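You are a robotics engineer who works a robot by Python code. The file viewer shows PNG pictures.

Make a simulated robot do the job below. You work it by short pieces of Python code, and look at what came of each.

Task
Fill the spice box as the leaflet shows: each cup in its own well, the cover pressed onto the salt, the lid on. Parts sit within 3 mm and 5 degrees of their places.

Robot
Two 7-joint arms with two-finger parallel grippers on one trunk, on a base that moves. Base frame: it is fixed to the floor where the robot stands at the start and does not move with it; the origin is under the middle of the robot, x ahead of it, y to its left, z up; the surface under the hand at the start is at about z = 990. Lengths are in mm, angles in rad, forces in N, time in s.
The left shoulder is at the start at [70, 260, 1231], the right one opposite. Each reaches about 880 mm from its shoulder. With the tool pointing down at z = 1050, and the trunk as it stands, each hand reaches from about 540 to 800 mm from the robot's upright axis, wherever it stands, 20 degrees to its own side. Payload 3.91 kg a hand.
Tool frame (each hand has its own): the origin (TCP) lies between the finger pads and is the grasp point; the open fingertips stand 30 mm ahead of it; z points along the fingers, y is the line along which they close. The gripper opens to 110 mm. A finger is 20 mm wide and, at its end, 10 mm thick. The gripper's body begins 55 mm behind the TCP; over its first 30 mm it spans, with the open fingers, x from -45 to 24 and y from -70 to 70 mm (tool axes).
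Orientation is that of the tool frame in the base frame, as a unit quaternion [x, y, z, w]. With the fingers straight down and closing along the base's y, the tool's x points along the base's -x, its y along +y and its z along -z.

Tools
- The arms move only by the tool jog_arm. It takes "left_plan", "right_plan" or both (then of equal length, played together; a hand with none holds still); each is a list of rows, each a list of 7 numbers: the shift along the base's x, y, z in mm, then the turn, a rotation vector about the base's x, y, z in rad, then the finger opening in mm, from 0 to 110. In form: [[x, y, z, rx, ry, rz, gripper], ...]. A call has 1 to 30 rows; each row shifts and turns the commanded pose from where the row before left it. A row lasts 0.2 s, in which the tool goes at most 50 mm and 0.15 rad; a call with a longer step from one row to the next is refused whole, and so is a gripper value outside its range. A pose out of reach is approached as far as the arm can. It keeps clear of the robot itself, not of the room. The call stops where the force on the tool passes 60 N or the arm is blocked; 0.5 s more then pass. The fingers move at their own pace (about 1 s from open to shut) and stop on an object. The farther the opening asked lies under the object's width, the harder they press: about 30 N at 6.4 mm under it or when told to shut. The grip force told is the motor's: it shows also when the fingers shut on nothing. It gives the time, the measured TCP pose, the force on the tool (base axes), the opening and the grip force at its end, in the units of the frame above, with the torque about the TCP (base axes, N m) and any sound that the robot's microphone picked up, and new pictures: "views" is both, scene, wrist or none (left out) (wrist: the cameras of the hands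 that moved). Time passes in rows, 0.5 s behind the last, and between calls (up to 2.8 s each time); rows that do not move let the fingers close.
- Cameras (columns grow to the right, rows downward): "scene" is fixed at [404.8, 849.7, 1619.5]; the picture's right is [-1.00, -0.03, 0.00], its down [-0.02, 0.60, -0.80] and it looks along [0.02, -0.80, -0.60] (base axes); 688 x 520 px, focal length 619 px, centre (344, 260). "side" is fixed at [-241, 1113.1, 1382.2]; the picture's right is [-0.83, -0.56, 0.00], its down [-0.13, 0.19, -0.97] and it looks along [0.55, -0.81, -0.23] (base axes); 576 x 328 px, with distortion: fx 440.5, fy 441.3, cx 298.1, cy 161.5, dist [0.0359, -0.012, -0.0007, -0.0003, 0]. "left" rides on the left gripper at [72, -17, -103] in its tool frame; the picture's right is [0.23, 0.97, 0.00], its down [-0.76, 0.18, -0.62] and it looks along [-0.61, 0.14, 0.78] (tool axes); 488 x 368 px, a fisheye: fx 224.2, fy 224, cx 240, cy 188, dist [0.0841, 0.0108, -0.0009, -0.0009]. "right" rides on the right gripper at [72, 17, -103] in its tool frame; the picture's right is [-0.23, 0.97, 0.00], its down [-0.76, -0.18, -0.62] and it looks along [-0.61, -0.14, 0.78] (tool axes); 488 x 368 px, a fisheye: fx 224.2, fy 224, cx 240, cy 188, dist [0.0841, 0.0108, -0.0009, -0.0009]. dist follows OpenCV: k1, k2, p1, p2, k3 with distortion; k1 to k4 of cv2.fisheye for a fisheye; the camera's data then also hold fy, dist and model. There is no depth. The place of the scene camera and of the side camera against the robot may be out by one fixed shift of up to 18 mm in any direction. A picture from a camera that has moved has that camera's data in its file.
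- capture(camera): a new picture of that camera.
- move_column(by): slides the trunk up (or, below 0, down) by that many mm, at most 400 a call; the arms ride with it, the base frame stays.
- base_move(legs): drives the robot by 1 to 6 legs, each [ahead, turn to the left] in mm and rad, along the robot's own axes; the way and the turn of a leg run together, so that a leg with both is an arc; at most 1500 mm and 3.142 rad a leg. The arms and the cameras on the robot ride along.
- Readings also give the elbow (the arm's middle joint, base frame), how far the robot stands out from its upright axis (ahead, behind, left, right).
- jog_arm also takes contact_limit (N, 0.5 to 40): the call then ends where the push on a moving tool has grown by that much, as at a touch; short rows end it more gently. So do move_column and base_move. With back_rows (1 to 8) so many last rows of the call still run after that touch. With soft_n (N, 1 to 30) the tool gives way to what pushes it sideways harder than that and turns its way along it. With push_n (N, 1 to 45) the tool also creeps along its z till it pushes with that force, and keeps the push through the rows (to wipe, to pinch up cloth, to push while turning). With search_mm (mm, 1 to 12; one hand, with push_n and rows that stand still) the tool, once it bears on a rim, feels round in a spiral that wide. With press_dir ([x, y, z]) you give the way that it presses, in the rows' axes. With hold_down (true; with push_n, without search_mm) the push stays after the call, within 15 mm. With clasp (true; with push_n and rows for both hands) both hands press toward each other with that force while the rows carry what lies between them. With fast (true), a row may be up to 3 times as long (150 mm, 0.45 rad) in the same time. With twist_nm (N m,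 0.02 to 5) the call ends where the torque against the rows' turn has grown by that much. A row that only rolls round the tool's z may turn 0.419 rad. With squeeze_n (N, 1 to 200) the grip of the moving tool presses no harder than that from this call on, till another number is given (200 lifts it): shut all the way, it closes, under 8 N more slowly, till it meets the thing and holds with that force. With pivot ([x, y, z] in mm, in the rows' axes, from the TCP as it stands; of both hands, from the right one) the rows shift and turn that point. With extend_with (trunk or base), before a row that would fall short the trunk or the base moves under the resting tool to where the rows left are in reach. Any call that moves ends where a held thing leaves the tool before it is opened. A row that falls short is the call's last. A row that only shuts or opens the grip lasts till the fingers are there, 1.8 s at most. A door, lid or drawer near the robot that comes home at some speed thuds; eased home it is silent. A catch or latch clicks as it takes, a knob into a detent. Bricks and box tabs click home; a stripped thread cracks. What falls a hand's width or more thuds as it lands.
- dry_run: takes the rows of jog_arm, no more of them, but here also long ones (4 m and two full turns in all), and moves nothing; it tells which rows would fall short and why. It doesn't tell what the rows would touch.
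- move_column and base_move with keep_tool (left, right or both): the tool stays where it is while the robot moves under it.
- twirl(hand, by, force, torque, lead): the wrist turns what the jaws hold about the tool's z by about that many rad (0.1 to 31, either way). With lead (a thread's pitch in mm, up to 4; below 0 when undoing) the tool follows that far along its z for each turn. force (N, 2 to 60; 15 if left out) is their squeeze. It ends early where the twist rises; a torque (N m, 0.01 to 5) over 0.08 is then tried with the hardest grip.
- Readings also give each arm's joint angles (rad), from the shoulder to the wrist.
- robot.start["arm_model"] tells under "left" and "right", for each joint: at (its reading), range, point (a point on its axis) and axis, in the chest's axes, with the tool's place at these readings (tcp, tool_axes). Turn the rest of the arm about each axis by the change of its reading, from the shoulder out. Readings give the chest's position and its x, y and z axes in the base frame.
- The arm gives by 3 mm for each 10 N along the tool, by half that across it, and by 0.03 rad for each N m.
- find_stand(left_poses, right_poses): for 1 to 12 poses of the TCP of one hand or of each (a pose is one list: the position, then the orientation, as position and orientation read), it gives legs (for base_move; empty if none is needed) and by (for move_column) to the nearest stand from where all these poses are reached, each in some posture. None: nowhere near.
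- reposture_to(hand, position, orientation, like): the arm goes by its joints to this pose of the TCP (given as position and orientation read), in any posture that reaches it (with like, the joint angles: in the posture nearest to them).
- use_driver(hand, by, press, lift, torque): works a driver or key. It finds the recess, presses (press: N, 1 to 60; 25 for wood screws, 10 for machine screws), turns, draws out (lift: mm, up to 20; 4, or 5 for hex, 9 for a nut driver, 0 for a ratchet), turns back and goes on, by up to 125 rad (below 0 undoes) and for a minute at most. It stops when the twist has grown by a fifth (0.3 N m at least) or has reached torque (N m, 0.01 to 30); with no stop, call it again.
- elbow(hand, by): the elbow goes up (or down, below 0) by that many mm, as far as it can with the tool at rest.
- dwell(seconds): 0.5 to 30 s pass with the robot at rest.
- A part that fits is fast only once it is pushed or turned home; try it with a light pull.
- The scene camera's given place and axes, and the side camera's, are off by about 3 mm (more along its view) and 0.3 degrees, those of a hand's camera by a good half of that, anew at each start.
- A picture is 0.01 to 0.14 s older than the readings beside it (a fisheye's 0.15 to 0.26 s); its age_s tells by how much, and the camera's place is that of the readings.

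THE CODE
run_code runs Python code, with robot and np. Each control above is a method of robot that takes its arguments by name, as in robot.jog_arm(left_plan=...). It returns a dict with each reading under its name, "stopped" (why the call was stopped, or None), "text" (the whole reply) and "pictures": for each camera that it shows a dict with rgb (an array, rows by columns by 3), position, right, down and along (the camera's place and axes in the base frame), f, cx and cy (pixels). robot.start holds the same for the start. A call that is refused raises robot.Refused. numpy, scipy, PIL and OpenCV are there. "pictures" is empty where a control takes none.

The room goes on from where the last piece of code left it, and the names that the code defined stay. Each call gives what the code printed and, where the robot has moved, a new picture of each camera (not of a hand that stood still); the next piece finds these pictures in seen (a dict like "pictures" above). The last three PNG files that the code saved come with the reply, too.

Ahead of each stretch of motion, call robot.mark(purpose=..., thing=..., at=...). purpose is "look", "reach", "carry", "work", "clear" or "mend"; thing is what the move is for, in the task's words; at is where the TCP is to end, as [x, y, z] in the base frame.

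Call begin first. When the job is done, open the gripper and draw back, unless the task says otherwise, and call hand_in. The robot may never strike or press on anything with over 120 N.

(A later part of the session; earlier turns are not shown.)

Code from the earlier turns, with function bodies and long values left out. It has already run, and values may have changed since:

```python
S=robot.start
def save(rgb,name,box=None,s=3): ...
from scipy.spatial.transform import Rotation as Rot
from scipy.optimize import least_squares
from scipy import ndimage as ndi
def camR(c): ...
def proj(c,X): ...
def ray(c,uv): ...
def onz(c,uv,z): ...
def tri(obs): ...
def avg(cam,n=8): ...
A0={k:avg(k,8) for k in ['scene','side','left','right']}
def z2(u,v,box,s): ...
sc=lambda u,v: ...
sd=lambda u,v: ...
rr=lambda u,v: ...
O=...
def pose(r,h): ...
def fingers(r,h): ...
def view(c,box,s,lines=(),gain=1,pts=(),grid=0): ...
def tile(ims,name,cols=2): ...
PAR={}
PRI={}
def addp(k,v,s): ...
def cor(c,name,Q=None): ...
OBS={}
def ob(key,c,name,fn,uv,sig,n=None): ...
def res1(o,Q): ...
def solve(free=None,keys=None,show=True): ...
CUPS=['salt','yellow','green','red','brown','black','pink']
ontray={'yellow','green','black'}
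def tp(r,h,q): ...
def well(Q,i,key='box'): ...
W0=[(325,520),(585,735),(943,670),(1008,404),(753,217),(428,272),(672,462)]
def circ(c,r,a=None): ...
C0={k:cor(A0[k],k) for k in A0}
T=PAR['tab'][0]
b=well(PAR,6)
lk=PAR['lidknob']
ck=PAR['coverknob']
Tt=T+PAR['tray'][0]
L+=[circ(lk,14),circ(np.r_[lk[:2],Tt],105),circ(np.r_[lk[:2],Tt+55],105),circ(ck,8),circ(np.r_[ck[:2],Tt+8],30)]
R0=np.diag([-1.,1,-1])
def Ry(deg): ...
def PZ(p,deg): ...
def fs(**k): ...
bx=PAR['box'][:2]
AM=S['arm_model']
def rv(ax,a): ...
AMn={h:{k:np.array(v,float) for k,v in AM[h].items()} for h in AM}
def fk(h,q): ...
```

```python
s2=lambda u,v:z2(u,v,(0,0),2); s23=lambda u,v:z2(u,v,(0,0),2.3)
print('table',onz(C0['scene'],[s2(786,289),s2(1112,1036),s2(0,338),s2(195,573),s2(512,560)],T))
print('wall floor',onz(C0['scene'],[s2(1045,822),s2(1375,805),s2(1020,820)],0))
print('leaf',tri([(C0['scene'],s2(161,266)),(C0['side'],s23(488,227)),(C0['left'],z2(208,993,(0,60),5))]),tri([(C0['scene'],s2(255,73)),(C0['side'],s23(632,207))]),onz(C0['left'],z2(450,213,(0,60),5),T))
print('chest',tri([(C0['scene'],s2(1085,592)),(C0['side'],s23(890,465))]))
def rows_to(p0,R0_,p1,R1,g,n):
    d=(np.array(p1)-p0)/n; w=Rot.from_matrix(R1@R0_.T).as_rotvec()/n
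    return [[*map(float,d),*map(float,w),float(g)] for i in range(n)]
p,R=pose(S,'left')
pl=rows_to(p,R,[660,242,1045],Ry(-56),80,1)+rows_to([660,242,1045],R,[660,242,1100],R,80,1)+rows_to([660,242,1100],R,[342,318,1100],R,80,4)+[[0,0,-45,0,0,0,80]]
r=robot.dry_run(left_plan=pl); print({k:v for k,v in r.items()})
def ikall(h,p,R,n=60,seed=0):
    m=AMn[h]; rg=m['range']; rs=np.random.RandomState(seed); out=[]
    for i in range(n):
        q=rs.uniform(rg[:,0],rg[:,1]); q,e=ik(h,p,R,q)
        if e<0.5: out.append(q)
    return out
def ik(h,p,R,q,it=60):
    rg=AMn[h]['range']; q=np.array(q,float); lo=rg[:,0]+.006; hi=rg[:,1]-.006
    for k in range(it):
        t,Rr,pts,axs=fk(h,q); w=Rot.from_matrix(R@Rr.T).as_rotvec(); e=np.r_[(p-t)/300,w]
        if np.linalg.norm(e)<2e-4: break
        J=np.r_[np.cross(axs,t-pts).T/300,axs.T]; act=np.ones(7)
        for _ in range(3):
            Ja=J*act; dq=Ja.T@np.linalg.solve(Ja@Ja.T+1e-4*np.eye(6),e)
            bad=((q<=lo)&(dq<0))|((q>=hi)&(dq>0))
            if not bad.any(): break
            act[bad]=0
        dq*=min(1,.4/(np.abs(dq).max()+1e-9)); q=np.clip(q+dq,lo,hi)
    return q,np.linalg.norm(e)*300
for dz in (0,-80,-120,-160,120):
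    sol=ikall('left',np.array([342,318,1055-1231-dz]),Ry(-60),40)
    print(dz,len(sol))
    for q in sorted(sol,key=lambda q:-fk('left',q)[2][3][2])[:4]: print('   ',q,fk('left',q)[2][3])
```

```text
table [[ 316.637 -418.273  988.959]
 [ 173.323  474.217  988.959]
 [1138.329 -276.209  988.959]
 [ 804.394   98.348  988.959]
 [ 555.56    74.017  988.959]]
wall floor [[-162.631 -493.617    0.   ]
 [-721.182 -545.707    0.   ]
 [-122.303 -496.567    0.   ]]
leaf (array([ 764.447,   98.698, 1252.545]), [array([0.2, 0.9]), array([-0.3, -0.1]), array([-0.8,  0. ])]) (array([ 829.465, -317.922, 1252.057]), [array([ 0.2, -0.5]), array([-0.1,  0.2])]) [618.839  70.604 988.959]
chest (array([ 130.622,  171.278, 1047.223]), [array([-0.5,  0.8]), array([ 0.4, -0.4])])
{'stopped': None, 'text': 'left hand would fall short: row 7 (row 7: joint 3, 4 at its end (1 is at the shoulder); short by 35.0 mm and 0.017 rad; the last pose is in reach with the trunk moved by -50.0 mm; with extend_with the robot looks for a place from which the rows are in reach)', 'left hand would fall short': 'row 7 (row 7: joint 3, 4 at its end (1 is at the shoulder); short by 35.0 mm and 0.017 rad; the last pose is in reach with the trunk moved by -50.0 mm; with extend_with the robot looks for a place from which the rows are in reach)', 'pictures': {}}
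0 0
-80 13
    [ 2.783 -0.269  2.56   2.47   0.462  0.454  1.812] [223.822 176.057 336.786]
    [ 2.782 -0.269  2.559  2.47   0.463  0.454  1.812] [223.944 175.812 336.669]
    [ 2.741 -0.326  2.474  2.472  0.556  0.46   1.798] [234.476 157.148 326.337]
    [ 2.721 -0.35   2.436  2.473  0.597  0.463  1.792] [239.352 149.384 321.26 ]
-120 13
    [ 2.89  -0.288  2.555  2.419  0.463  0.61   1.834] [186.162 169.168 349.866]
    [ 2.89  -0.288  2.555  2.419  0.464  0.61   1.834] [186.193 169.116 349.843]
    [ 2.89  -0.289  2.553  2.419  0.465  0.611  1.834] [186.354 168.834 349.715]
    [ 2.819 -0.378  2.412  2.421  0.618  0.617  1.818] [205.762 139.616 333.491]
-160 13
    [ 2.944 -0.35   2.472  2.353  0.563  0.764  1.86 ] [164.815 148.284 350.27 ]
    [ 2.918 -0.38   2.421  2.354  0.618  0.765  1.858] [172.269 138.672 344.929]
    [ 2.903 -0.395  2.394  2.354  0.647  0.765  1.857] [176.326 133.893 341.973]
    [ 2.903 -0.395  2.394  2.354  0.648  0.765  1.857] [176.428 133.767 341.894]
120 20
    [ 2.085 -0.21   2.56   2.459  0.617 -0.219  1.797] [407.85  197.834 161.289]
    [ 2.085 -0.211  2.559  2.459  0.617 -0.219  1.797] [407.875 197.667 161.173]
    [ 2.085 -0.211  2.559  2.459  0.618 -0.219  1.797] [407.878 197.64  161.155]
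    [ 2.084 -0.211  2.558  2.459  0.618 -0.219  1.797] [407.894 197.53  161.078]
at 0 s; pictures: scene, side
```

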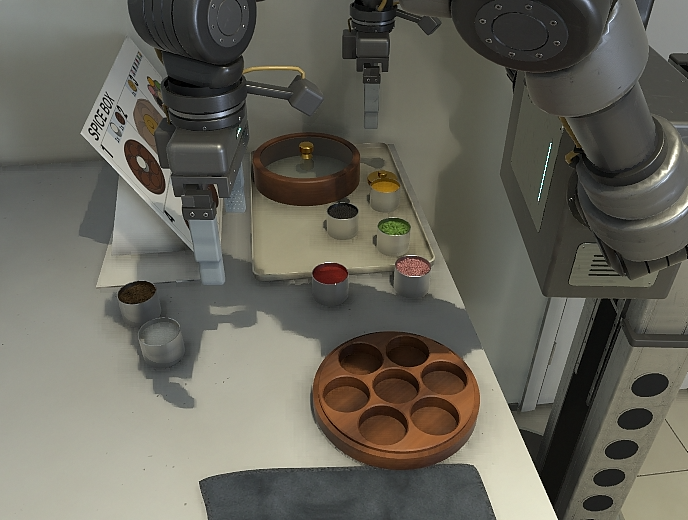

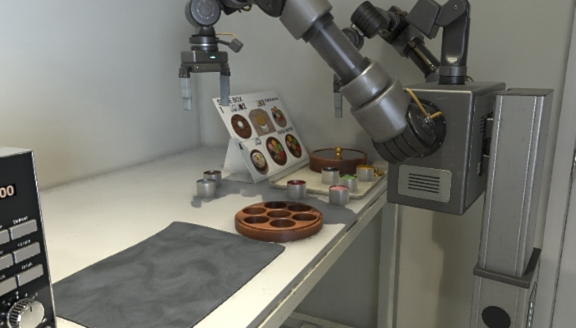

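```python
q4g=np.linspace(0.22,2.9,400)
# shoulder->P5 in the forearm frame (zero pose axes)
def sp(q4):
    Rm=rv(np.array([0,-1.,0]),q4); return Rm.T@np.array([31,0,-378.3])+np.array([-31,0,-232.1])
SP=np.array([sp(a) for a in q4g]); SD=np.linalg.norm(SP,axis=1)
def selfm(h,p,R,n=180):
    sg=1 if h=='left' else -1; Sh=np.array([69.8,260*sg,0]); W=p-190*R[:,2]-Sh
    Rb=R@R0.T; rg=AMn[h]['range']
    q7=np.linspace(-np.pi,np.pi,n,endpoint=False); q6=np.linspace(-2.007,2.007,81)
    a=-sg*q7; ex=(np.stack([np.cos(a),np.sin(a),0*a],-1))@Rb.T; ez=Rb[:,2]
    def ev(ex,q6):
        x5=ex*np.cos(q6)[...,None]-ez*np.sin(q6)[...,None]; z5=ex*np.sin(q6)[...,None]+ez*np.cos(q6)[...,None]
        P5=W+77.5*z5; D=np.linalg.norm(P5,axis=-1)
        return (P5*x5).sum(-1)-np.interp(-D,-SD,SP[:,0],left=np.nan,right=np.nan),x5,z5,P5,D
    g=ev(ex[:,None,:],q6[None,:]+0*q7[:,None])[0]
    i,j=np.where(g[:,:-1]*g[:,1:]<0)
    if len(i)==0: return np.zeros((0,7)),np.zeros((0,3))
    Q6=q6[j]+(q6[1]-q6[0])*g[i,j]/(g[i,j]-g[i,j+1]); _,x5,z5,P5,D=ev(ex[i],Q6)
    Q4=np.interp(-D,-SD,q4g); sz=np.interp(Q4,q4g,SP[:,2]); z4=P5-(P5*x5).sum(-1)[:,None]*x5; z4=z4/np.linalg.norm(z4,axis=1)[:,None]*np.sign(sz)[:,None]
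    y4=np.cross(z4,x5); Q5=sg*np.arctan2(-(z5*y4).sum(-1),(z5*z4).sum(-1))
    x3=x5*np.cos(Q4)[:,None]-z4*np.sin(Q4)[:,None]; z3=x5*np.sin(Q4)[:,None]+z4*np.cos(Q4)[:,None]
    e=Rot.from_matrix(np.stack([x3,y4,z3],-1)).as_euler('YXZ')
    Q=np.stack([-e[:,0],sg*e[:,1],sg*e[:,2],Q4,Q5,Q6,q7[i]],-1); E=Sh+31*x3-378.3*z3
    ok=((Q>rg[:,0])&(Q<rg[:,1])).all(1); return Q[ok],E[ok]
def Rz(a): return rv(np.array([0,0,1.]),a)
def sm(h,st,p,R):
    o=np.array([st[0],st[1],1231+st[3]]); B=Rz(np.radians(st[2])); Q,E=selfm(h,B.T@(np.array(p,float)-o),B.T@R); return Q,E@B.T+o
for st in [(0,0,0,0),(0,0,0,-100),(0,0,0,150)]:
  for nm,p,y in [('salt',[660,242,1045],-60),('brown',[714,161,1045],-81),('box',[342,318,1056],-60)]:
    Q,E=sm('left',st,p,Ry(y)); print(st,nm,len(Q))
    for q,e in list(zip(Q,E))[::max(1,len(Q)//8)]: print('   ',q,e.round(0),np.round(np.linalg.norm(fk('left',q)[0]+[0,0,1231+st[3]]-p),1))
```

```text
(0, 0, 0, 0) salt 21
    [ 1.851  0.244 -2.017  0.938 -1.43   0.44   1.187] [ 433.  324. 1321.] 0.2
    [ 1.895  0.235 -2.142  0.994 -1.328  0.53   1.257] [ 430.  323. 1334.] 0.2
    [ 1.935  0.223 -2.25   1.043 -1.226  0.601  1.326] [ 426.  320. 1346.] 0.3
    [ 1.971  0.208 -2.347  1.085 -1.124  0.658  1.396] [ 423.  317. 1357.] 0.2
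    [ 2.002  0.192 -2.436  1.122 -1.021  0.704  1.466] [ 420.  313. 1366.] 0.3
    [ 2.031  0.174 -2.519  1.155 -0.917  0.742  1.536] [ 418.  308. 1375.] 0.2
    [ 2.033 -0.231  2.536  1.151  0.93   0.738  2.723] [ 414.  190. 1374.] 0.2
    [ 2.004 -0.25   2.451  1.118  1.034  0.699  2.793] [ 417.  186. 1365.] 0.2
    [ 1.972 -0.267  2.36   1.08   1.136  0.651  2.862] [ 420.  181. 1356.] 0.2
    [ 1.936 -0.281  2.26   1.037  1.239  0.593  2.932] [ 422.  178. 1345.] 0.2
    [ 1.895 -0.294  2.147  0.987  1.34   0.52   3.002] [ 425.  175. 1333.] 0.2
(0, 0, 0, 0) brown 6
    [ 1.397 -0.201 -0.36   0.359  1.076 -1.937 -2.199] [ 438.  174. 1196.] 0.7
    [ 1.374 -0.186 -0.391  0.416  1.048 -1.975 -2.164] [ 438.  179. 1187.] 0.5
    [ 1.356 -0.173 -0.409  0.463  1.018 -2.001 -2.129] [ 438.  183. 1180.] 0.3
    [ 1.362 -0.122  0.342  0.451 -1.026 -1.995 -0.384] [ 444.  224. 1182.] 0.2
    [ 1.382 -0.11   0.328  0.402 -1.055 -1.967 -0.349] [ 446.  228. 1189.] 0.2
    [ 1.407 -0.095  0.298  0.342 -1.082 -1.923 -0.314] [ 447.  233. 1199.] 0.9
(0, 0, 0, 0) box 0
(0, 0, 0, -100) salt 14
    [ 2.048  0.129 -2.274  0.82  -1.465  0.767  1.082] [ 415.  285. 1287.] 0.2
    [ 2.063  0.13  -2.31   0.851 -1.422  0.795  1.117] [ 413.  286. 1291.] 0.3
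    [ 2.077  0.129 -2.344  0.879 -1.379  0.82   1.152] [ 411.  287. 1295.] 0.2
    [ 2.091  0.128 -2.378  0.907 -1.335  0.844  1.187] [ 409.  287. 1299.] 0.2
    [ 2.104  0.127 -2.41   0.932 -1.291  0.865  1.222] [ 407.  287. 1303.] 0.2
    [ 2.117  0.125 -2.441  0.956 -1.246  0.884  1.257] [ 405.  287. 1307.] 0.2
    [ 2.13   0.123 -2.471  0.979 -1.201  0.902  1.292] [ 403.  287. 1311.] 0.3
    [ 2.142  0.12  -2.5    1.001 -1.155  0.919  1.326] [ 401.  287. 1314.] 0.2
    [ 2.154  0.117 -2.529  1.021 -1.108  0.934  1.361] [ 399.  287. 1318.] 0.2
    [ 2.165  0.114 -2.558  1.04  -1.062  0.947  1.396] [ 397.  286. 1321.] 0.2
    [ 2.156 -0.169  2.556  1.016  1.12   0.93   2.897] [ 397.  213. 1317.] 0.2
    [ 2.144 -0.173  2.526  0.995  1.166  0.915  2.932] [ 399.  213. 1313.] 0.2
    [ 2.131 -0.175  2.496  0.974  1.212  0.898  2.967] [ 401.  212. 1310.] 0.2
    [ 2.119 -0.178  2.465  0.95   1.258  0.88   3.002] [ 403.  212. 1306.] 0.2
(0, 0, 0, -100) brown 0
(0, 0, 0, -100) box 2
    [ 2.813 -0.322  2.496  2.446  0.53   0.542  1.815] [ 211.  158. 1468.] 0.5
    [ 2.709  0.818 -2.291  2.463 -1.141  0.597  2.025] [ 204.  520. 1373.] 0.4
(0, 0, 0, 150) salt 57
    [ 0.854  0.044 -0.325  1.095  0.688 -2.007 -1.501] [ 374.  267. 1155.] 0.3
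    [ 0.817  0.015 -0.175  1.155  0.346 -1.985 -1.257] [ 367.  260. 1144.] 0.3
    [ 0.804 -0.023 -0.018  1.174 -0.006 -1.978 -1.012] [ 364.  251. 1141.] 0.3
    [ 0.816 -0.06   0.139  1.153 -0.359 -1.986 -0.768] [ 366.  241. 1145.] 0.3
    [ 1.473  0.247 -1.634  0.733 -1.442  0.001  1.012] [ 442.  323. 1342.] 0.3
    [ 1.614  0.237 -2.092  0.913 -1.178  0.338  1.257] [ 444.  323. 1382.] 0.2
    [ 1.725  0.189 -2.434  1.042 -0.874  0.524  1.501] [ 444.  311. 1416.] 0.2
    [ 1.724 -0.251  2.432  1.038  0.886  0.519  2.758] [ 440.  185. 1414.] 0.2
    [ 1.61  -0.299  2.08   0.908  1.188  0.329  3.002] [ 440.  174. 1380.] 0.2
(0, 0, 0, 150) brown 43
    [ 1.202 -0.228 -0.046  0.322  0.806 -1.517 -1.99 ] [ 424.  173. 1277.] 1.5
    [ 1.11  -0.189 -0.149  0.52   0.638 -1.655 -1.815] [ 415.  184. 1244.] 0.3
    [ 1.065 -0.163 -0.156  0.621  0.448 -1.705 -1.641] [ 410.  194. 1227.] 0.3
    [ 1.04  -0.145 -0.129  0.677  0.245 -1.728 -1.466] [ 408.  201. 1218.] 0.3
    [ 1.031 -0.133 -0.086  0.699  0.036 -1.735 -1.292] [ 407.  207. 1215.] 0.3
    [ 1.036 -0.122 -0.04   0.689 -0.173 -1.732 -1.117] [ 409.  213. 1216.] 0.2
    [ 1.058 -0.11  -0.001  0.645 -0.378 -1.715 -0.942] [ 413.  218. 1223.] 0.2
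    [ 1.097 -0.093  0.017  0.562 -0.574 -1.677 -0.768] [ 419.  225. 1237.] 0.2
    [ 1.168 -0.068 -0.017  0.413 -0.752 -1.587 -0.593] [ 429.  234. 1262.] 0.4
(0, 0, 0, 150) box 2
    [ 1.975 -0.234  2.532  2.421  0.676 -0.279  1.815] [ 422.  189. 1504.] 0.9
    [ 1.863  0.819 -2.326  2.429 -1.054 -0.255  1.99 ] [ 339.  521. 1440.] 0.4
at 0 s; pictures: none, as the robot has not moved
```

```python
wn=np.array([-0.162,0.987,0]); wd=-466
def outb(h,st,p,R):
    Q,E=sm(h,st,p,R); k=(Q[:,4]<0)&(Q[:,2]<0.3); return Q[k],E[k]
TG={'cover':[346,-245,1027],'yellow':[343,-154,1050],'green':[332,-18,1050],'black':[420,-64,1050],'pink':[308,84,1046],'red':[434,106,1046],'lid':[496,-250,1080],'lidup':[342,318,1150],'w0':[404,334,1105],'w1':[359,380,1105],'w2':[297,364,1105],'w3':[280,303,1105],'w5':[386,272,1105],'salt':[660,242,1046],'brown':[714,161,1046]}
def rep(st):
    print(st)
    for h in('right','left'):
        s=''
        for k,p in TG.items():
            Q,E=outb(h,st,p,Ry(-130))
            if len(Q): 
                c=E@wn-wd; s+=f'{k}:{len(Q)}'+(f'[{c.min():.0f},{c.max():.0f}]' if h=='right' and c.min()<200 else '')+' '
        print('  ',h,s)
for dz in(0,100,190):
    for st in [(-75,75,15),(-150,0,35),(-180,0,35),(-150,50,25),(-200,50,40),(-130,100,20),(-200,100,40)]: rep((*st,dz))
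```

```text
(-75, 75, 15, 0)
   right cover:1[-34,-34] green:2[167,208] black:2[106,150] pink:1 red:8 lid:1[23,23] lidup:14 w3:11 w5:18 
   left pink:9 red:14 lidup:6 w0:8 w1:6 w2:2 w3:2 w5:9 
(-150, 0, 35, 0)
   right green:1[167,167] black:1[126,126] pink:1 red:6 lidup:18 w0:18 w1:9 w2:21 w3:16 w5:14 
   left lidup:20 w1:19 w2:15 w3:15 
(-180, 0, 35, 0)
   right black:2[116,134] pink:3 red:7 lidup:18 w2:20 w3:16 w5:13 
   left lidup:11 w2:17 w3:17 
(-150, 50, 25, 0)
   right black:2[121,141] pink:2 red:8 lid:1[39,39] lidup:20 w0:17 w2:16 w3:18 w5:16 
   left lidup:16 w0:18 w1:14 w2:11 w3:11 w5:20 
(-200, 50, 40, 0)
   right black:1[135,135] red:3 lidup:12 w0:12 w1:14 w2:14 w3:10 w5:9 
   left 
(-130, 100, 20, 0)
   right yellow:1[53,53] black:2[123,144] red:7 lid:1[67,67] lidup:19 w0:20 w2:16 w3:16 w5:15 
   left lidup:13 w0:15 w1:11 w2:8 w3:9 w5:17 
(-200, 100, 40, 0)
   right pink:1 red:2 lidup:9 w0:10 w1:12 w2:10 w3:6 w5:6 
   left 
(-75, 75, 15, 100)
   right yellow:2[38,72] green:1 black:2[112,145] pink:1 red:8 lid:3[-0,20] lidup:9 w3:7 w5:15 
   left pink:6 red:12 lidup:6 w0:8 w1:6 w2:2 w3:1 w5:9 
(-150, 0, 35, 100)
   right yellow:1[39,39] black:1[128,128] pink:2 red:7 lid:1[-6,-6] lidup:16 w0:19 w1:16 w2:19 w3:14 w5:13 
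   left lidup:19 w0:1 w1:19 w2:14 w3:14 
(-180, 0, 35, 100)
   right green:1[166,166] black:3[117,153] pink:3 red:8 lid:1[16,16] lidup:16 w0:17 w1:11 w2:19 w3:14 w5:14 
   left lidup:21 w1:13 w2:16 w3:16 
(-150, 50, 25, 100)
   right cover:1[-20,-20] black:3[121,159] pink:3 red:8 lid:3[25,39] lidup:18 w0:21 w2:14 w3:15 w5:15 
   left lidup:14 w0:18 w1:14 w2:10 w3:10 w5:18 
(-200, 50, 40, 100)
   right green:1[172,172] black:1[132,132] pink:1 red:6 lidup:11 w0:14 w1:15 w2:13 w3:9 w5:10 
   left w2:11 w3:6 
(-130, 100, 20, 100)
   right cover:1[-6,-6] black:3[123,163] pink:1 red:7 lid:3[44,56] lidup:16 w0:19 w1:11 w2:13 w3:13 w5:14 
   left lidup:12 w0:15 w1:11 w2:8 w3:7 w5:15 
(-200, 100, 40, 100)
   right red:4 lidup:8 w0:10 w1:12 w2:10 w3:6 w5:7 
   left 
(-75, 75, 15, 190)
   right cover:1[-33,-33] green:1[189,189] black:4[110,163] pink:4 red:10 lid:5[2,34] lidup:7 w3:5 w5:14 
   left pink:7 red:12 lidup:6 w0:9 w1:7 w2:3 w3:2 w5:10 
(-150, 0, 35, 190)
   right green:2[179,253] black:3[115,149] pink:4 red:9 lid:3[-3,9] lidup:16 w0:62 w1:44 w2:19 w3:15 w5:15 
   left lidup:18 w0:10 w1:61 w2:15 w3:15 
(-180, 0, 35, 190)
   right cover:1[-23,-23] yellow:1[38,38] green:3[166,230] black:5[117,162] pink:5 red:11 lid:4[15,27] lidup:17 w0:43 w1:26 w2:28 w3:15 w5:16 
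   left lidup:22 w1:27 w2:18 w3:16 
(-150, 50, 25, 190)
   right cover:1[-16,-16] yellow:2[37,78] green:3[165,235] black:6[121,185] pink:5 red:11 lid:6[26,48] lidup:17 w0:36 w2:13 w3:16 w5:17 
   left lidup:14 w0:29 w1:16 w2:11 w3:11 w5:19 
(-200, 50, 40, 190)
   right yellow:1[53,53] green:1[197,197] black:4[131,162] pink:3 red:9 lid:3[59,64] lidup:12 w0:17 w1:18 w2:14 w3:9 w5:11 
   left 
(-130, 100, 20, 190)
   right cover:2[0,9] yellow:1[48,48] green:2[178,232] black:4[129,170] pink:3 red:10 lid:7[46,70] lidup:16 w0:20 w1:5 w2:12 w3:12 w5:14 
   left lidup:12 w0:15 w1:12 w2:9 w3:8 w5:16 
(-200, 100, 40, 190)
   right green:1[174,174] black:3[146,164] pink:1 red:7 lid:2[96,96] lidup:9 w0:13 w1:14 w2:11 w3:7 w5:9 
   left
at 0 s; pictures: none, as the robot has not moved
```

```python
def up(h,p,R,n=360):
    Q,E=selfm(h,p,R,n); k=(Q[:,4]<0)&(Q[:,2]<-0.9); return Q[k],E[k]
rs_=np.arange(300,701,20); print('          ',' '.join(f'{r:3d}' for r in rs_))
for dz in(100,0,-100,-180):
    for a in(50,35,20,0,-20,-30,-40,-50):
        print(f'{dz:5d}{a:5d} ',' '.join(f'{len(up("left",np.array([70+r*np.cos(np.radians(a)),260+r*np.sin(np.radians(a)),dz-190]),Ry(-130))[0]):3d}' for r in rs_))
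Q,E=sm('right',(0,0,0,0),S['right_position'],Ry(-100))
for q,e in list(zip(Q,E)):
    if q[2]<0 and q[4]<0: print(q,e.round(0))
```

```text
300 320 340 360 380 400 420 440 460 480 500 520 540 560 580 600 620 640 660 680 700
  100   50    0   0   0   0   0   0   0   0   0   0   0   0   0   0   0   0   0   0   0   0   0
  100   35    0   0   0   0   0   0   0   1   1   1   1   1   1   1   0   0   0   0   0   0   0
  100   20    1   0   0   2   2   3   4   4   5   6   6   6   7   7   7   3   0   0   0   0   0
  100    0    3   0   1   3   5   7   8  10  11  13  14  15  16  17  18  17   0   0   0   0   0
  100  -20    4   0   2   6   8  11  14  16  19  21  23  25  28  30  32  34  22   0   0   0   0
  100  -30    5   0   2   7  10  14  17  20  23  26  29  32  35  38  41  44  14   0   0   0   0
  100  -40    6   0   2   7  11  15  19  23  27  31  35  38  39  37  25   0   0   0   0   0   0
  100  -50    5   0   2   7  11  15  19  23  27  28  28  25  12   0   0   0   0   0   0   0   0
    0   50    0   0   0   0   0   0   0   0   0   0   0   0   1   2   2   4   4   0   0   0   0
    0   35    1   0   0   0   1   1   2   2   3   3   4   5   6   8   9  11  13   0   0   0   0
    0   20    2   1   0   0   2   3   4   5   6   7   9  10  12  13  14  16  19   0   0   0   0
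    0    0    5   2   0   2   4   6   7   9  11  13  14  16  18  20  22  24  28   0   0   0   0
    0  -20    7   3   0   3   6   8  11  14  16  19  21  23  26  28  30  33  38  17   0   0   0
    0  -30    8   4   0   4   7  10  13  16  19  22  25  27  31  34  36  39  39   0   0   0   0
    0  -40   10   5   0   4   8  12  16  19  22  25  27  28  29  28  22   0   0   0   0   0   0
    0  -50    9   4   0   4   7  10  13  15  17  17  16  13   0   0   0   0   0   0   0   0   0
 -100   50    0   0   0   0   0   0   1   1   2   3   4   6   8  10  14  19  27   0   0   0   0
 -100   35    1   0   0   2   2   3   4   5   7   8  10  11  13  16  19  24  31   4   0   0   0
 -100   20    2   0   0   2   4   5   7   8  10  12  13  15  17  20  23  27  35   7   0   0   0
 -100    0    2   0   1   4   5   7   9  11  13  15  17  19  22  24  28  32  38  13   0   0   0
 -100  -20    3   0   1   5   7  10  12  15  17  20  22  24  27  30  33  37  44  18   0   0   0
 -100  -30    4   0   2   5   8  11  14  17  20  22  25  27  30  33  36  40  36   0   0   0   0
 -100  -40    5   0   2   6   9  12  15  18  20  23  24  25  25  24  18   0   0   0   0   0   0
 -100  -50    3   0   1   5   7   9  11  12  13  12  11   7   0   0   0   0   0   0   0   0   0
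 -180   50    0   0   1   1   2   2   3   5   8  10  13  16  20  24  31  47  25   2   0   0   0
 -180   35    1   2   3   5   6   7   9  10  12  14  17  21  24  28  33  52  26   0   0   0   0
 -180   20    1   2   4   6   8   9  11  13  15  17  20  23  26  30  35  54  26   0   0   0   0
 -180    0    1   3   5   7   9  10  13  15  17  20  23  26  29  32  38  58  27   0   0   0   0
 -180  -20    1   4   6   8  11  12  15  17  20  22  26  29  32  35  40  61  28   0   0   0   0
 -180  -30    2   4   7   9  12  14  16  19  22  24  27  31  33  37  42  62   0   0   0   0   0
 -180  -40    2   4   7  10  13  15  18  20  22  24  26  27  26  24  13   0   0   0   0   0   0
 -180  -50    1   3   5   7   9   9  11  12  12  11  10   6   0   0   0   0   0   0   0   0   0
[ 2.453  0.283 -1.711  2.052 -1.232  0.796 -1.117] [ 309. -336. 1515.]
[ 2.58   0.259 -1.897  2.065 -1.013  0.829 -1.082] [ 277. -328. 1542.]
[ 2.691  0.219 -2.064  2.075 -0.809  0.853 -1.047] [ 246. -315. 1562.]
[ 2.779  0.168 -2.205  2.081 -0.626  0.868 -1.012] [ 221. -299. 1577.]
[ 2.856  0.108 -2.337  2.086 -0.446  0.879 -0.977] [ 197. -278. 1588.]
[ 2.921  0.04  -2.461  2.089 -0.269  0.887 -0.942] [ 176. -256. 1595.]
at 0 s; pictures: none, as the robot has not moved
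```

```python
def pretend(seq):
    p,R=pose(S,'left'); rows=[]; names=[]
    for nm,st,q,y in seq:
        B=Rz(np.radians(st[2])); p1=B.T@(np.array(q,float)-[st[0],st[1],st[3]]); R1=B.T@Ry(y)
        rows+=rows_to(p,R,p1,R1,70,1); p,R=p1,R1; names.append(nm)
    print(list(enumerate(names,1))); print(robot.dry_run(left_plan=rows)['text'])
for dz in (130,160):
    S0=(0,0,0,0); S1=(-190,0,0,dz); S2=(-190,0,-22,dz); S3=(-190+145*.927,-145*.375,-22,dz); S4=(-190+115*.927,-115*.375,-22,dz)
    pretend([('s',S0,[660,242,1100],-30),('s',S0,[660,242,1045],-30),('b',S1,[342,318,1100],-30),('b',S1,[342,318,1055],-30),('cu',S2,[346,-245,1110],-46),('c',S2,[346,-245,1030],-46),('cu',S2,[346,-245,1110],-46),('bu',S2,[342,318,1110],-46),('b',S2,[342,318,1070],-46),('y',S2,[343,-154,1110],-46),('y',S2,[343,-154,1050],-46),('w0',S2,[404,334,1110],-26),('w0',S2,[404,334,1055],-26)])
    pretend([('r',S2,[434,106,1045],-66),('w4',S2,[324,257,1110],-66),('w4',S2,[324,257,1055],-66),('p',S2,[308,84,1045],-66),('p',S2,[308,84,1110],-66),('w1',S2,[359,380,1120],-66),('w1',S2,[359,380,1055],-66),('br',S3,[714,161,1110],-81),('br',S3,[714,161,1045],-81),('w3',S2,[280,303,1120],-26),('w3',S2,[280,303,1055],-26),('k',S2,[420,-64,1050],-46),('w2',S2,[297,364,1120],-46),('w2',S2,[297,364,1055],-46),('l',S4,[496,-250,1080],-46),('l',S4,[496,-250,1150],-46),('lb',S2,[342,318,1160],-46)])
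tile([view(C0['side'],(350,150,400,185),20),view(C0['scene'],(360,160,410,195),20)],'a.png',1)
tile([view(C0['side'],(315,135,365,170),20),view(C0['scene'],(282,135,332,170),20)],'b.png',1)
```

```text
[(1, 's'), (2, 's'), (3, 'b'), (4, 'b'), (5, 'cu'), (6, 'c'), (7, 'cu'), (8, 'bu'), (9, 'b'), (10, 'y'), (11, 'y'), (12, 'w0'), (13, 'w0')]
every row is in reach
[(1, 'r'), (2, 'w4'), (3, 'w4'), (4, 'p'), (5, 'p'), (6, 'w1'), (7, 'w1'), (8, 'br'), (9, 'br'), (10, 'w3'), (11, 'w3'), (12, 'k'), (13, 'w2'), (14, 'w2'), (15, 'l'), (16, 'l'), (17, 'lb')]
Traceback (most recent call last):
  File "code12", line 11, in <module>
    pretend([('r',S2,[434,106,1045],-66),('w4',S2,[324,257,1110],-66),('w4',S2,[324,257,1055],-66),('p',S2,[308,84,1045],-66),('p',S2,[308,84,1110],-66),('w1',S2,[359,380,1120],-66),('w1',S2,[359,380,1055],-66),('br',S3,[714,161,1110],-81),('br',S3,[714,161,1045],-81),('w3',S2,[280,303,1120],-26),('w3',S2,[280,303,1055],-26),('k',S2,[420,-64,1050],-46),('w2',S2,[297,364,1120],-46),('w2',S2,[297,364,1055],-46),('l',S4,[496,-250,1080],-46),('l',S4,[496,-250,1150],-46),('lb',S2,[342,318,1160],-46)])
    ~~~~~~~^^^^^^^^^^^^^^^^^^^^^^^^^^^^^^^^^^^^^^^^^^^^^^^^^^^^^^^^^^^^^^^^^^^^^^^^^^^^^^^^^^^^^^^^^^^^^^^^^^^^^^^^^^^^^^^^^^^^^^^^^^^^^^^^^^^^^^^^^^^^^^^^^^^^^^^^^^^^^^^^^^^^^^^^^^^^^^^^^^^^^^^^^^^^^^^^^^^^^^^^^^^^^^^^^^^^^^^^^^^^^^^^^^^^^^^^^^^^^^^^^^^^^^^^^^^^^^^^^^^^^^^^^^^^^^^^^^^^^^^^^^^^^^^^^^^^^^^^^^^^^^^^^^^^^^^^^^^^^^^^^^^^^^^^^^^^^^^^^^^^^^^^^^^^^^^^^^^^^^^^^^^^^^^^^^^^^^^^^^^^^^^^^^^^^^^^^^^^^^^^^^^^^^^^^^^^^^^^^^^^^^^^^^^^^^^^^^^^^^^^^^^^^^^^^^^^^^^^^^^^^^^^^^^^^^^^^^^^^^^^^^^^^^^^^^
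  File "code12", line 7, in pretend
    print(list(enumerate(names,1))); print(robot.dry_run(left_plan=rows)['text'])
                                           ~~~~~~~~~~~~~^^^^^^^^^^^^^^^^
Refused: row 17 goes too far
at 0 s; pictures: scene, side
```

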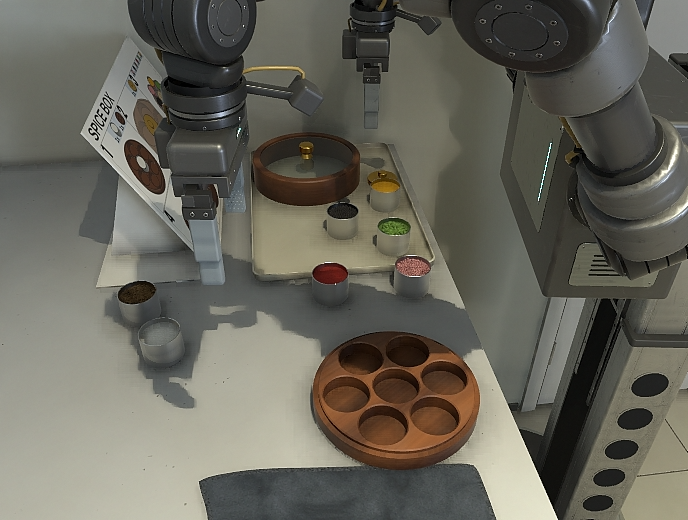

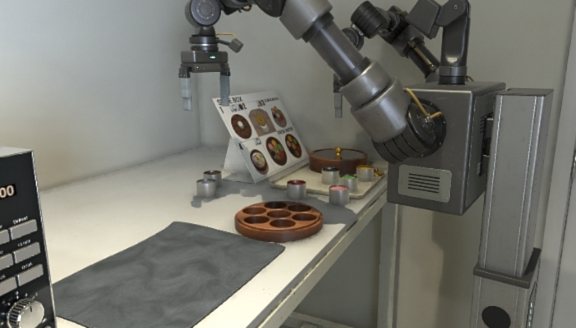

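```python
for dz in (130,):
    S0=(0,0,0,0); S1=(-190,0,0,dz); S2=(-190,0,-22,dz); S3=(-190+145*.927,-145*.375,-22,dz); S4=(-190+115*.927,-115*.375,-22,dz)
    pretend([('r',S2,[434,106,1045],-66),('w4',S2,[324,257,1110],-66),('w4',S2,[324,257,1055],-66),('p',S2,[308,84,1045],-66),('p',S2,[308,84,1110],-66),('w1',S2,[359,380,1120],-66),('w1',S2,[359,380,1055],-66),('br',S3,[714,161,1110],-81),('br',S3,[714,161,1045],-81),('w3',S2,[280,303,1120],-26),('w3',S2,[280,303,1055],-26)])
    pretend([('k',S2,[420,-64,1050],-46),('w2',S2,[297,364,1120],-46),('w2',S2,[297,364,1055],-46),('l',S4,[496,-250,1080],-46),('l',S4,[496,-250,1150],-46),('lb',S2,[342,318,1160],-46),('lb',S2,[342,318,1100],-46)])
tile([view(C0['side'],(350,150,400,185),20),view(C0['scene'],(360,160,410,195),20)],'a.png',1)
tile([view(C0['side'],(315,135,365,170),20),view(C0['scene'],(282,135,332,170),20)],'b.png',1)
```

```text
[(1, 'r'), (2, 'w4'), (3, 'w4'), (4, 'p'), (5, 'p'), (6, 'w1'), (7, 'w1'), (8, 'br'), (9, 'br'), (10, 'w3'), (11, 'w3')]
every row is in reach
[(1, 'k'), (2, 'w2'), (3, 'w2'), (4, 'l'), (5, 'l'), (6, 'lb'), (7, 'lb')]
left hand would fall short: row 2, 3 (row 2: joint 3, 5 at its end (1 is at the shoulder); short by 24.0 mm and 0.0 rad; another posture of the arm reaches the last pose; with extend_with the robot looks for a place from which the rows are in reach)
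at 0 s; pictures: scene, side, a.png, b.png
```

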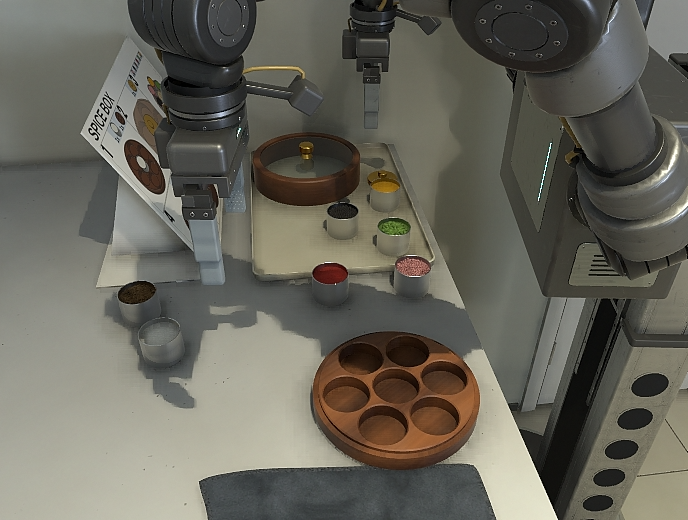

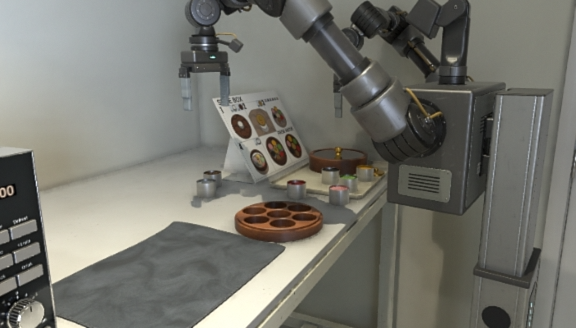

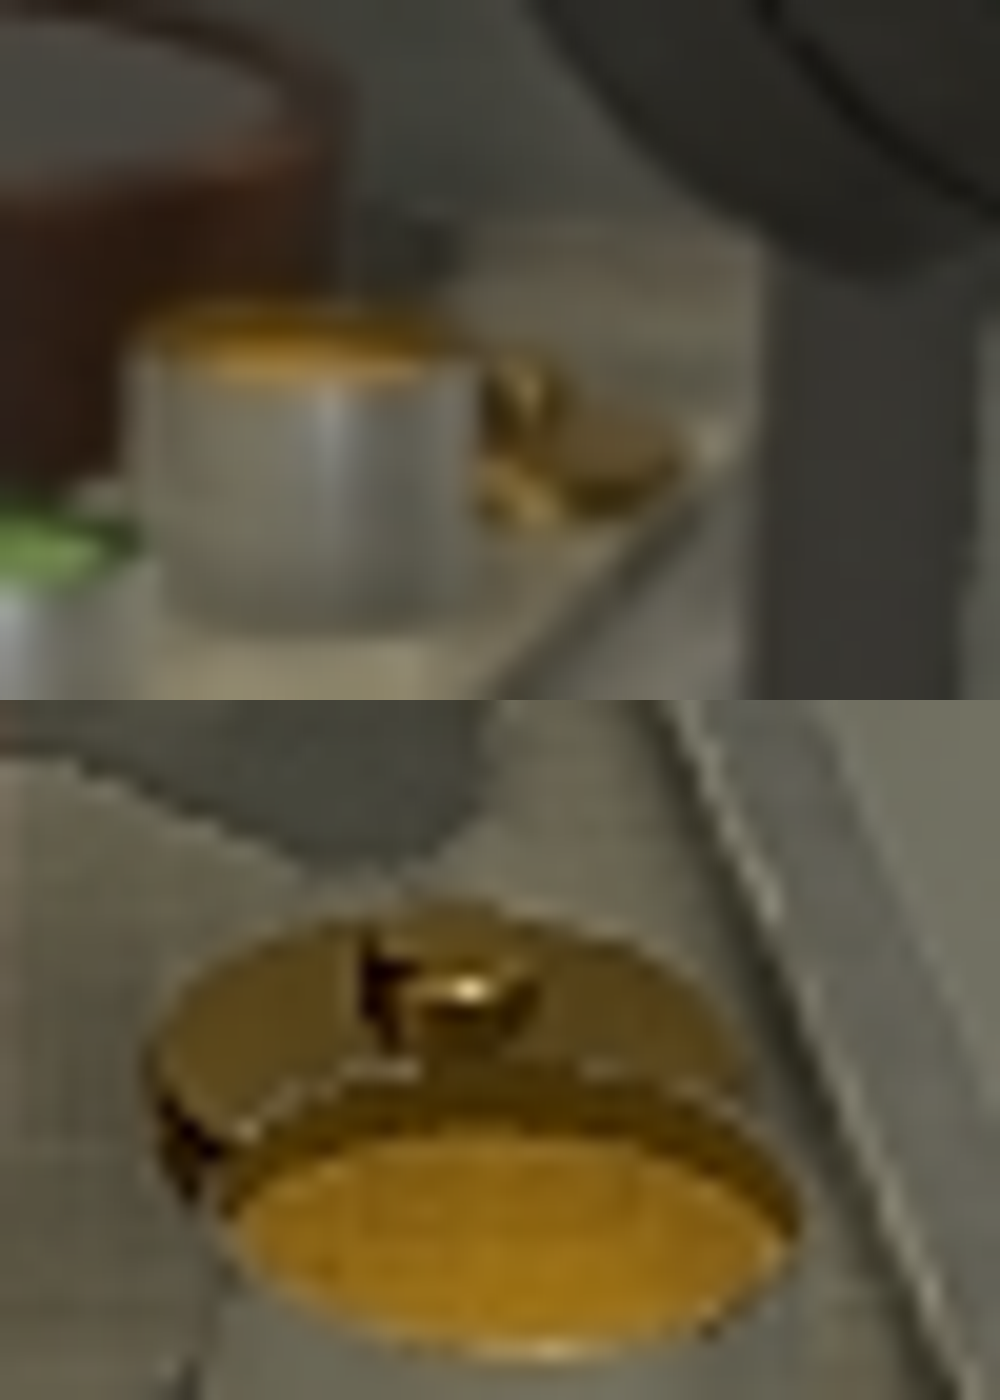

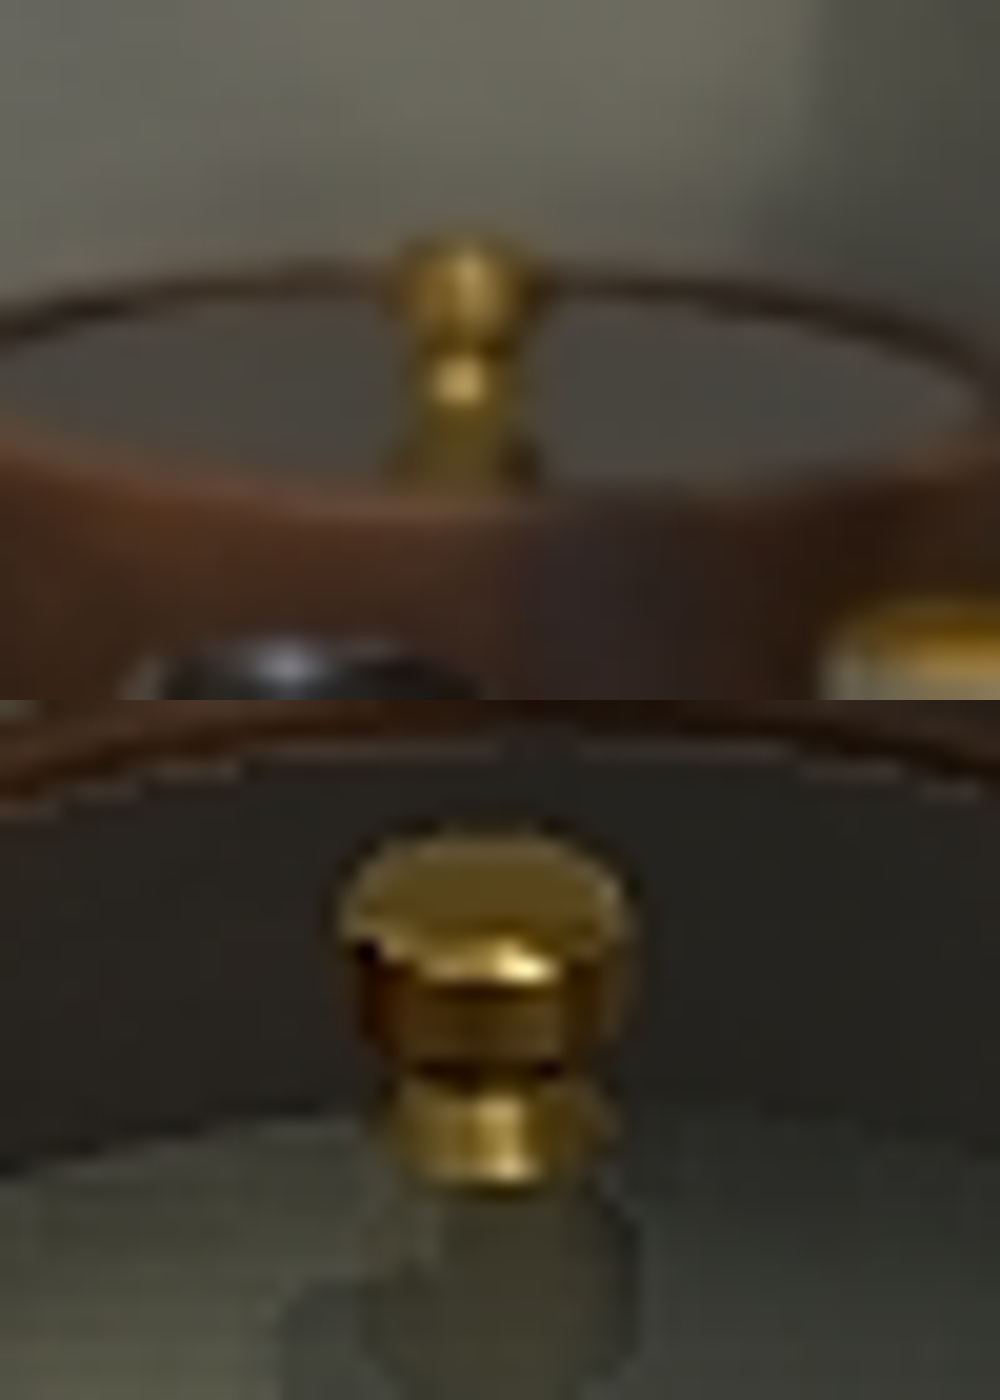

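```python
last=S; LOG=[]
def cur(): return pose(last,'left')
def mkpath(wps,yaw=None,g=None,vmax=42,rad=35,rot=(0,1),gr=(0,1),R1=None,acc=14,p0=None):
    p,R=cur()
    if p0 is not None: p=np.array(p0,float)
    pts=[p]+[np.array(w,float) for w in wps]; D=[pts[0]]
    for i in range(1,len(pts)-1):
        a,b,c=pts[i-1:i+2]; la=np.linalg.norm(b-a); lc=np.linalg.norm(c-b)
        A=b+(a-b)/la*min(rad,la*.5); C=b+(c-b)/lc*min(rad,lc*.5)
        for t in np.linspace(0,1,15): D.append((1-t)**2*A+2*t*(1-t)*b+t*t*C)
    D.append(pts[-1]); D=np.array(D); s=np.r_[0,np.cumsum(np.linalg.norm(np.diff(D,axis=0),axis=1))]; Lh=s[-1]
    if R1 is None: R1=Ry(yaw) if yaw is not None else R
    w=Rot.from_matrix(R1@R.T).as_rotvec()
    sm_=lambda u,ab:(lambda t:t*t*(3-2*t))(np.clip((u-ab[0])/(ab[1]-ab[0]),0,1))
    for n in range(1,31):
        i=np.arange(n); v=np.minimum(vmax,np.minimum((i+.7)*acc,(n-i-.4)*acc))
        u=np.r_[0,np.cumsum(v)]/v.sum()
        if v.sum()>=Lh and np.diff(sm_(u,rot)).max()*np.linalg.norm(w)<.145: break
    X=np.stack([np.interp(u*Lh,s,D[:,k]) for k in range(3)],-1); dr=np.diff(sm_(u,rot))
    g1=G if g is None else g; gs=G+(g1-G)*sm_(u,gr)[1:]
    return [[*map(float,X[i+1]-X[i]),*map(float,w*dr[i]),float(gs[i])] for i in range(n)]
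G=110.
def brief(r):
    p,R=pose(r,'left'); e=Rot.from_matrix(R@R0.T).as_euler('zyx',degrees=True)
    print('t',r['clock'],'stop',r['stopped'],'p',p,'yaw,ry,rx',e.round(2),'F',r['left_force'],'T',r['left_wrist_torque'],'w',r['left_gripper_width'],r['left_grip_force'],'q',r['left_joint angles'],'chest',r['chest position'])
    ex={k:v for k,v in r.items() if k not in S}
    if ex: print('   ',ex)
def jog(rows,**k):
    global last,G
    r=robot.jog_arm(left_plan=rows,**k); last=r; G=rows[-1][6]; LOG.append(r); brief(r); return r
def mark(pu,th,at): robot.mark(purpose=pu,thing=th,at=[float(round(x,1)) for x in at])
tgt=np.r_[PAR['salt'],1085]
mark('reach','salt cup',np.r_[PAR['salt'],1045])
jog(mkpath([tgt+[-8,6,45],tgt],-30,76,rad=60,rot=(0,.9),gr=(0,.5)))
def shots(cams=('left','scene','side'),n=3): 
    d={k:avg(k,n) for k in cams}; d['r']=last; return d
A1=shots()
p,R=cur(); c=A1['left']; print(tgt,last['left_orientation'],R.T@(c['position']-p),camR(c)@R)
def model():
    T=PAR['tab'][0]; L=[]
    for k in CUPS:
        z=T+(PAR['tray'][0] if k in ontray else 0); L+=[circ(np.r_[PAR[k],z+PAR['cup'][1]],28)]
    for i in range(7): L+=[circ(well(PAR,i),29.5)]
    return L
view(cor(c,'left'),(60,0,420,260),4,model()+fingers(last,'left')).save('a.png')
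```

```text
t 2.6 stop None p [ 658.1  240.8 1085.7] yaw,ry,rx [-30.13   0.    -0.  ] F [-0.2, 0.2, 0.1] T [-0.03, 0.0, 0.02] w 76.0 0.1 q [2.028, 0.194, -2.335, 1.054, -1.204, 0.712, 1.864] chest [-0.1, 0.6, 1231.0]
    {"left joints allow a turn about the tool's z of": [5.061, -1.222]}
[ 660.087  241.742 1085.   ] [0.26, 0.966, 0.0, 0.0] [  73.321  -16.306 -102.4  ] [[ 0.229  0.973 -0.001]
 [-0.762  0.179 -0.622]
 [-0.605  0.143  0.783]]
at 3 s; pictures: scene, left, side, a.png
```

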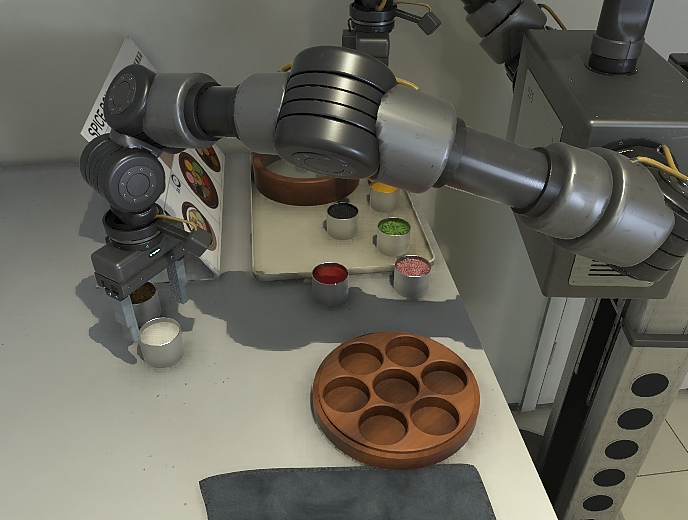

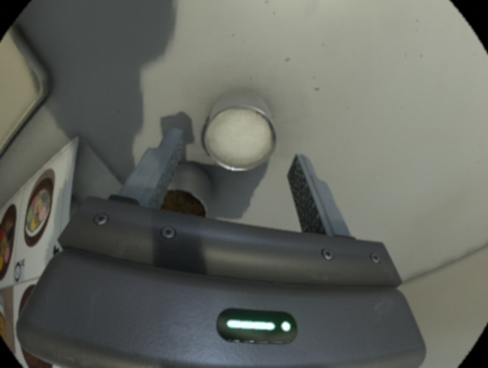

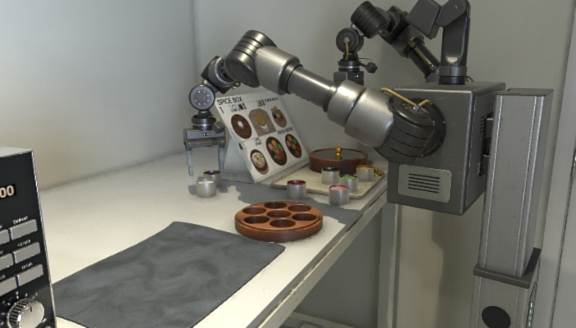

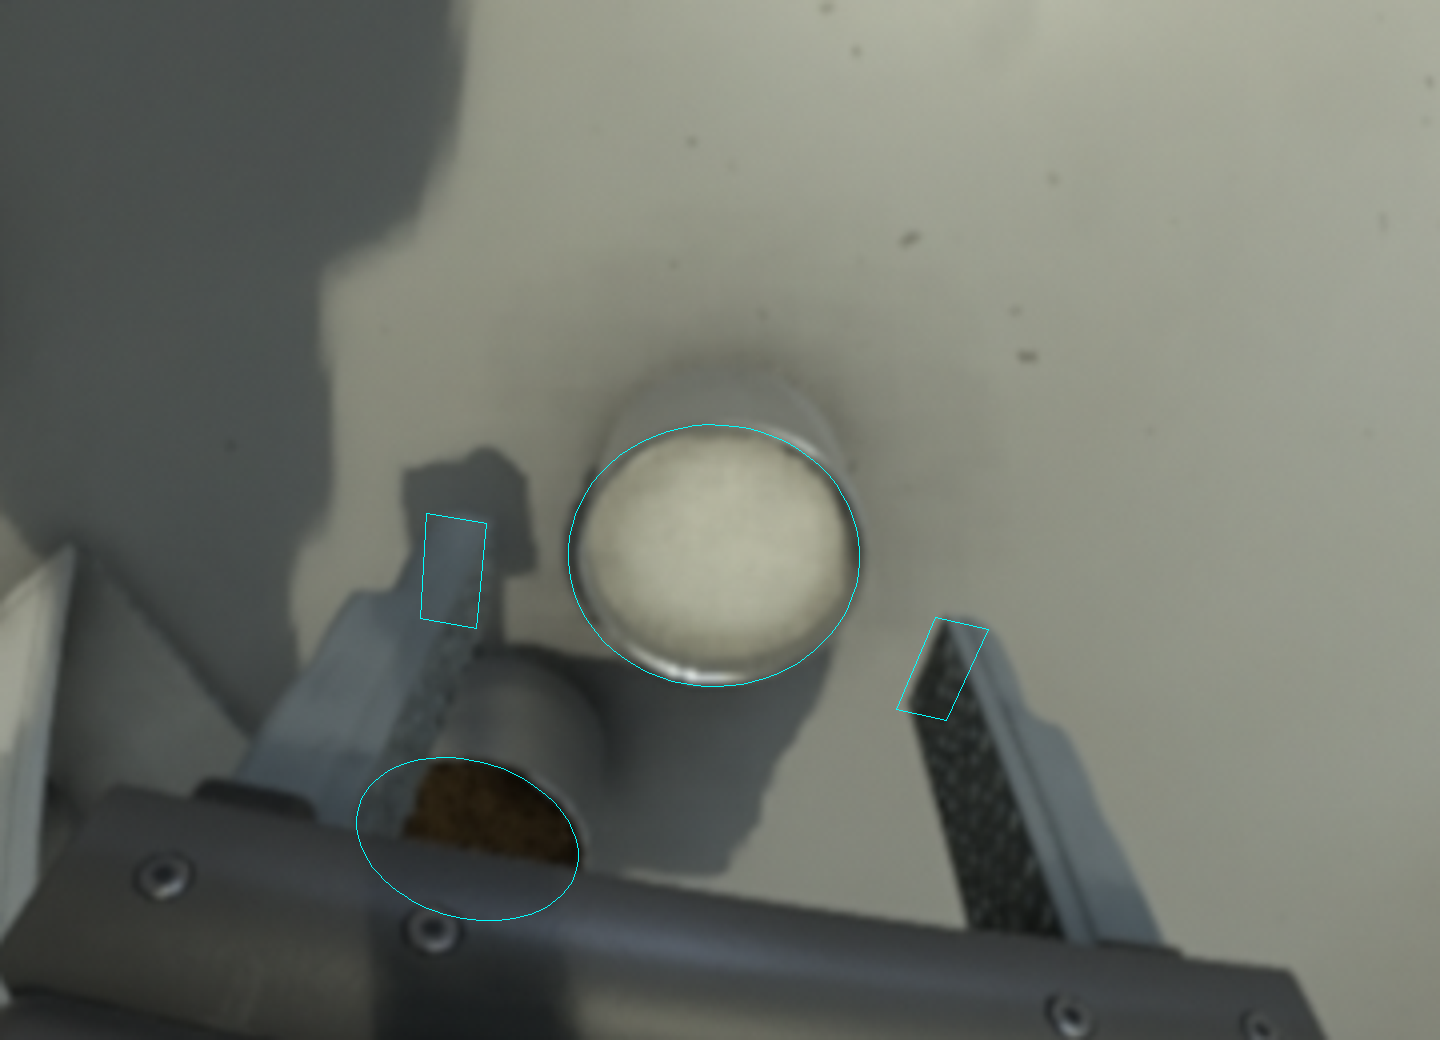

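```python
p,R=pose(S,'left'); HE_p=R.T@(C0['left']['position']-p); HE_R=camR(C0['left'])@R; print(HE_p)
def hcam(A):
    p,R=pose(A['r'],'left'); c=dict(A['left']); c['position']=p+R@HE_p; c['right'],c['down'],c['along']=HE_R@R.T; return c
def edges(c,cen,r,a,w=2.5,pol=0,thr=4,ch=None):
    X=circ(cen,r,a); uv=proj(c,X); t=proj(c,circ(cen,r,a+1e-3))-uv; n=np.stack([t[:,1],-t[:,0]],-1); n/=np.linalg.norm(n,axis=1)[:,None]
    n*=np.sign(((proj(c,circ(cen,r+.1,a))-uv)*n).sum(1))[:,None]
    s=np.arange(-w-.5,w+.51,.1); P_=uv[:,None]+s[None,:,None]*n[:,None]
    im=np.asarray(c['rgb'],float); pr=np.stack([ndi.map_coordinates(im[...,k],[P_[...,1],P_[...,0]],order=3,mode='nearest') for k in range(3)],-1)
    g=ndi.gaussian_filter1d(pr,4,axis=1,order=1,mode='nearest')*10
    m=np.linalg.norm(g,axis=-1)/1.732 if pol==0 else pol*(g.mean(-1) if ch is None else g@np.array(ch))
    j=m[:,5:-5].argmax(1)+5; ok=(j>5)&(j<len(s)-6)&(m[np.arange(len(j)),j]>thr)
    H_,W_=im.shape[:2]; ok&=(uv[:,0]>3)&(uv[:,0]<W_-4)&(uv[:,1]>3)&(uv[:,1]<H_-4)
    return a[ok],(uv+s[j][:,None]*n)[ok],n[ok]
def fitc(c,cen,r,a=None,free='xyz',w=2.5,pol=0,thr=4,it=3,ch=None):
    a0=np.linspace(0,2*np.pi,90,endpoint=False) if a is None else a; x=np.r_[cen,r].astype(float); ix=['xyzr'.index(k) for k in free]
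    for i in range(it):
        a,uv,n=edges(c,x[:3],x[3],a0,w,pol,thr,ch)
        def f(v):
            y=x.copy(); y[ix]=v; return ((proj(c,circ(y[:3],y[3],a))-uv)*n).sum(1)
        s=least_squares(f,x[ix],loss='cauchy',f_scale=.4); x[ix]=s.x
    return x,uv,np.median(np.abs(s.fun)).round(2)
c=hcam(A1); z=PAR['tab'][0]+PAR['cup'][1]
x,uv,e=fitc(c,np.r_[PAR['salt'],z],28,free='xyr',w=2); print(x,e,len(uv))
tile([view(c,(190,85,290,185),8,[circ(x[:3],28),circ(x[:3]-[0,0,42],28)],pts=uv),view(cor(A1['scene'],'scene'),(105,275,205,375),8,model()+fingers(last,'left')),view(cor(A1['side'],'side'),(180,155,230,205),16,model()+fingers(last,'left'))],'a.png')
```

```text
[  73.703  -16.39  -103.18 ]
[ 661.38   240.93  1031.705   27.552] 0.28 88
at 3 s; pictures: a.png
```

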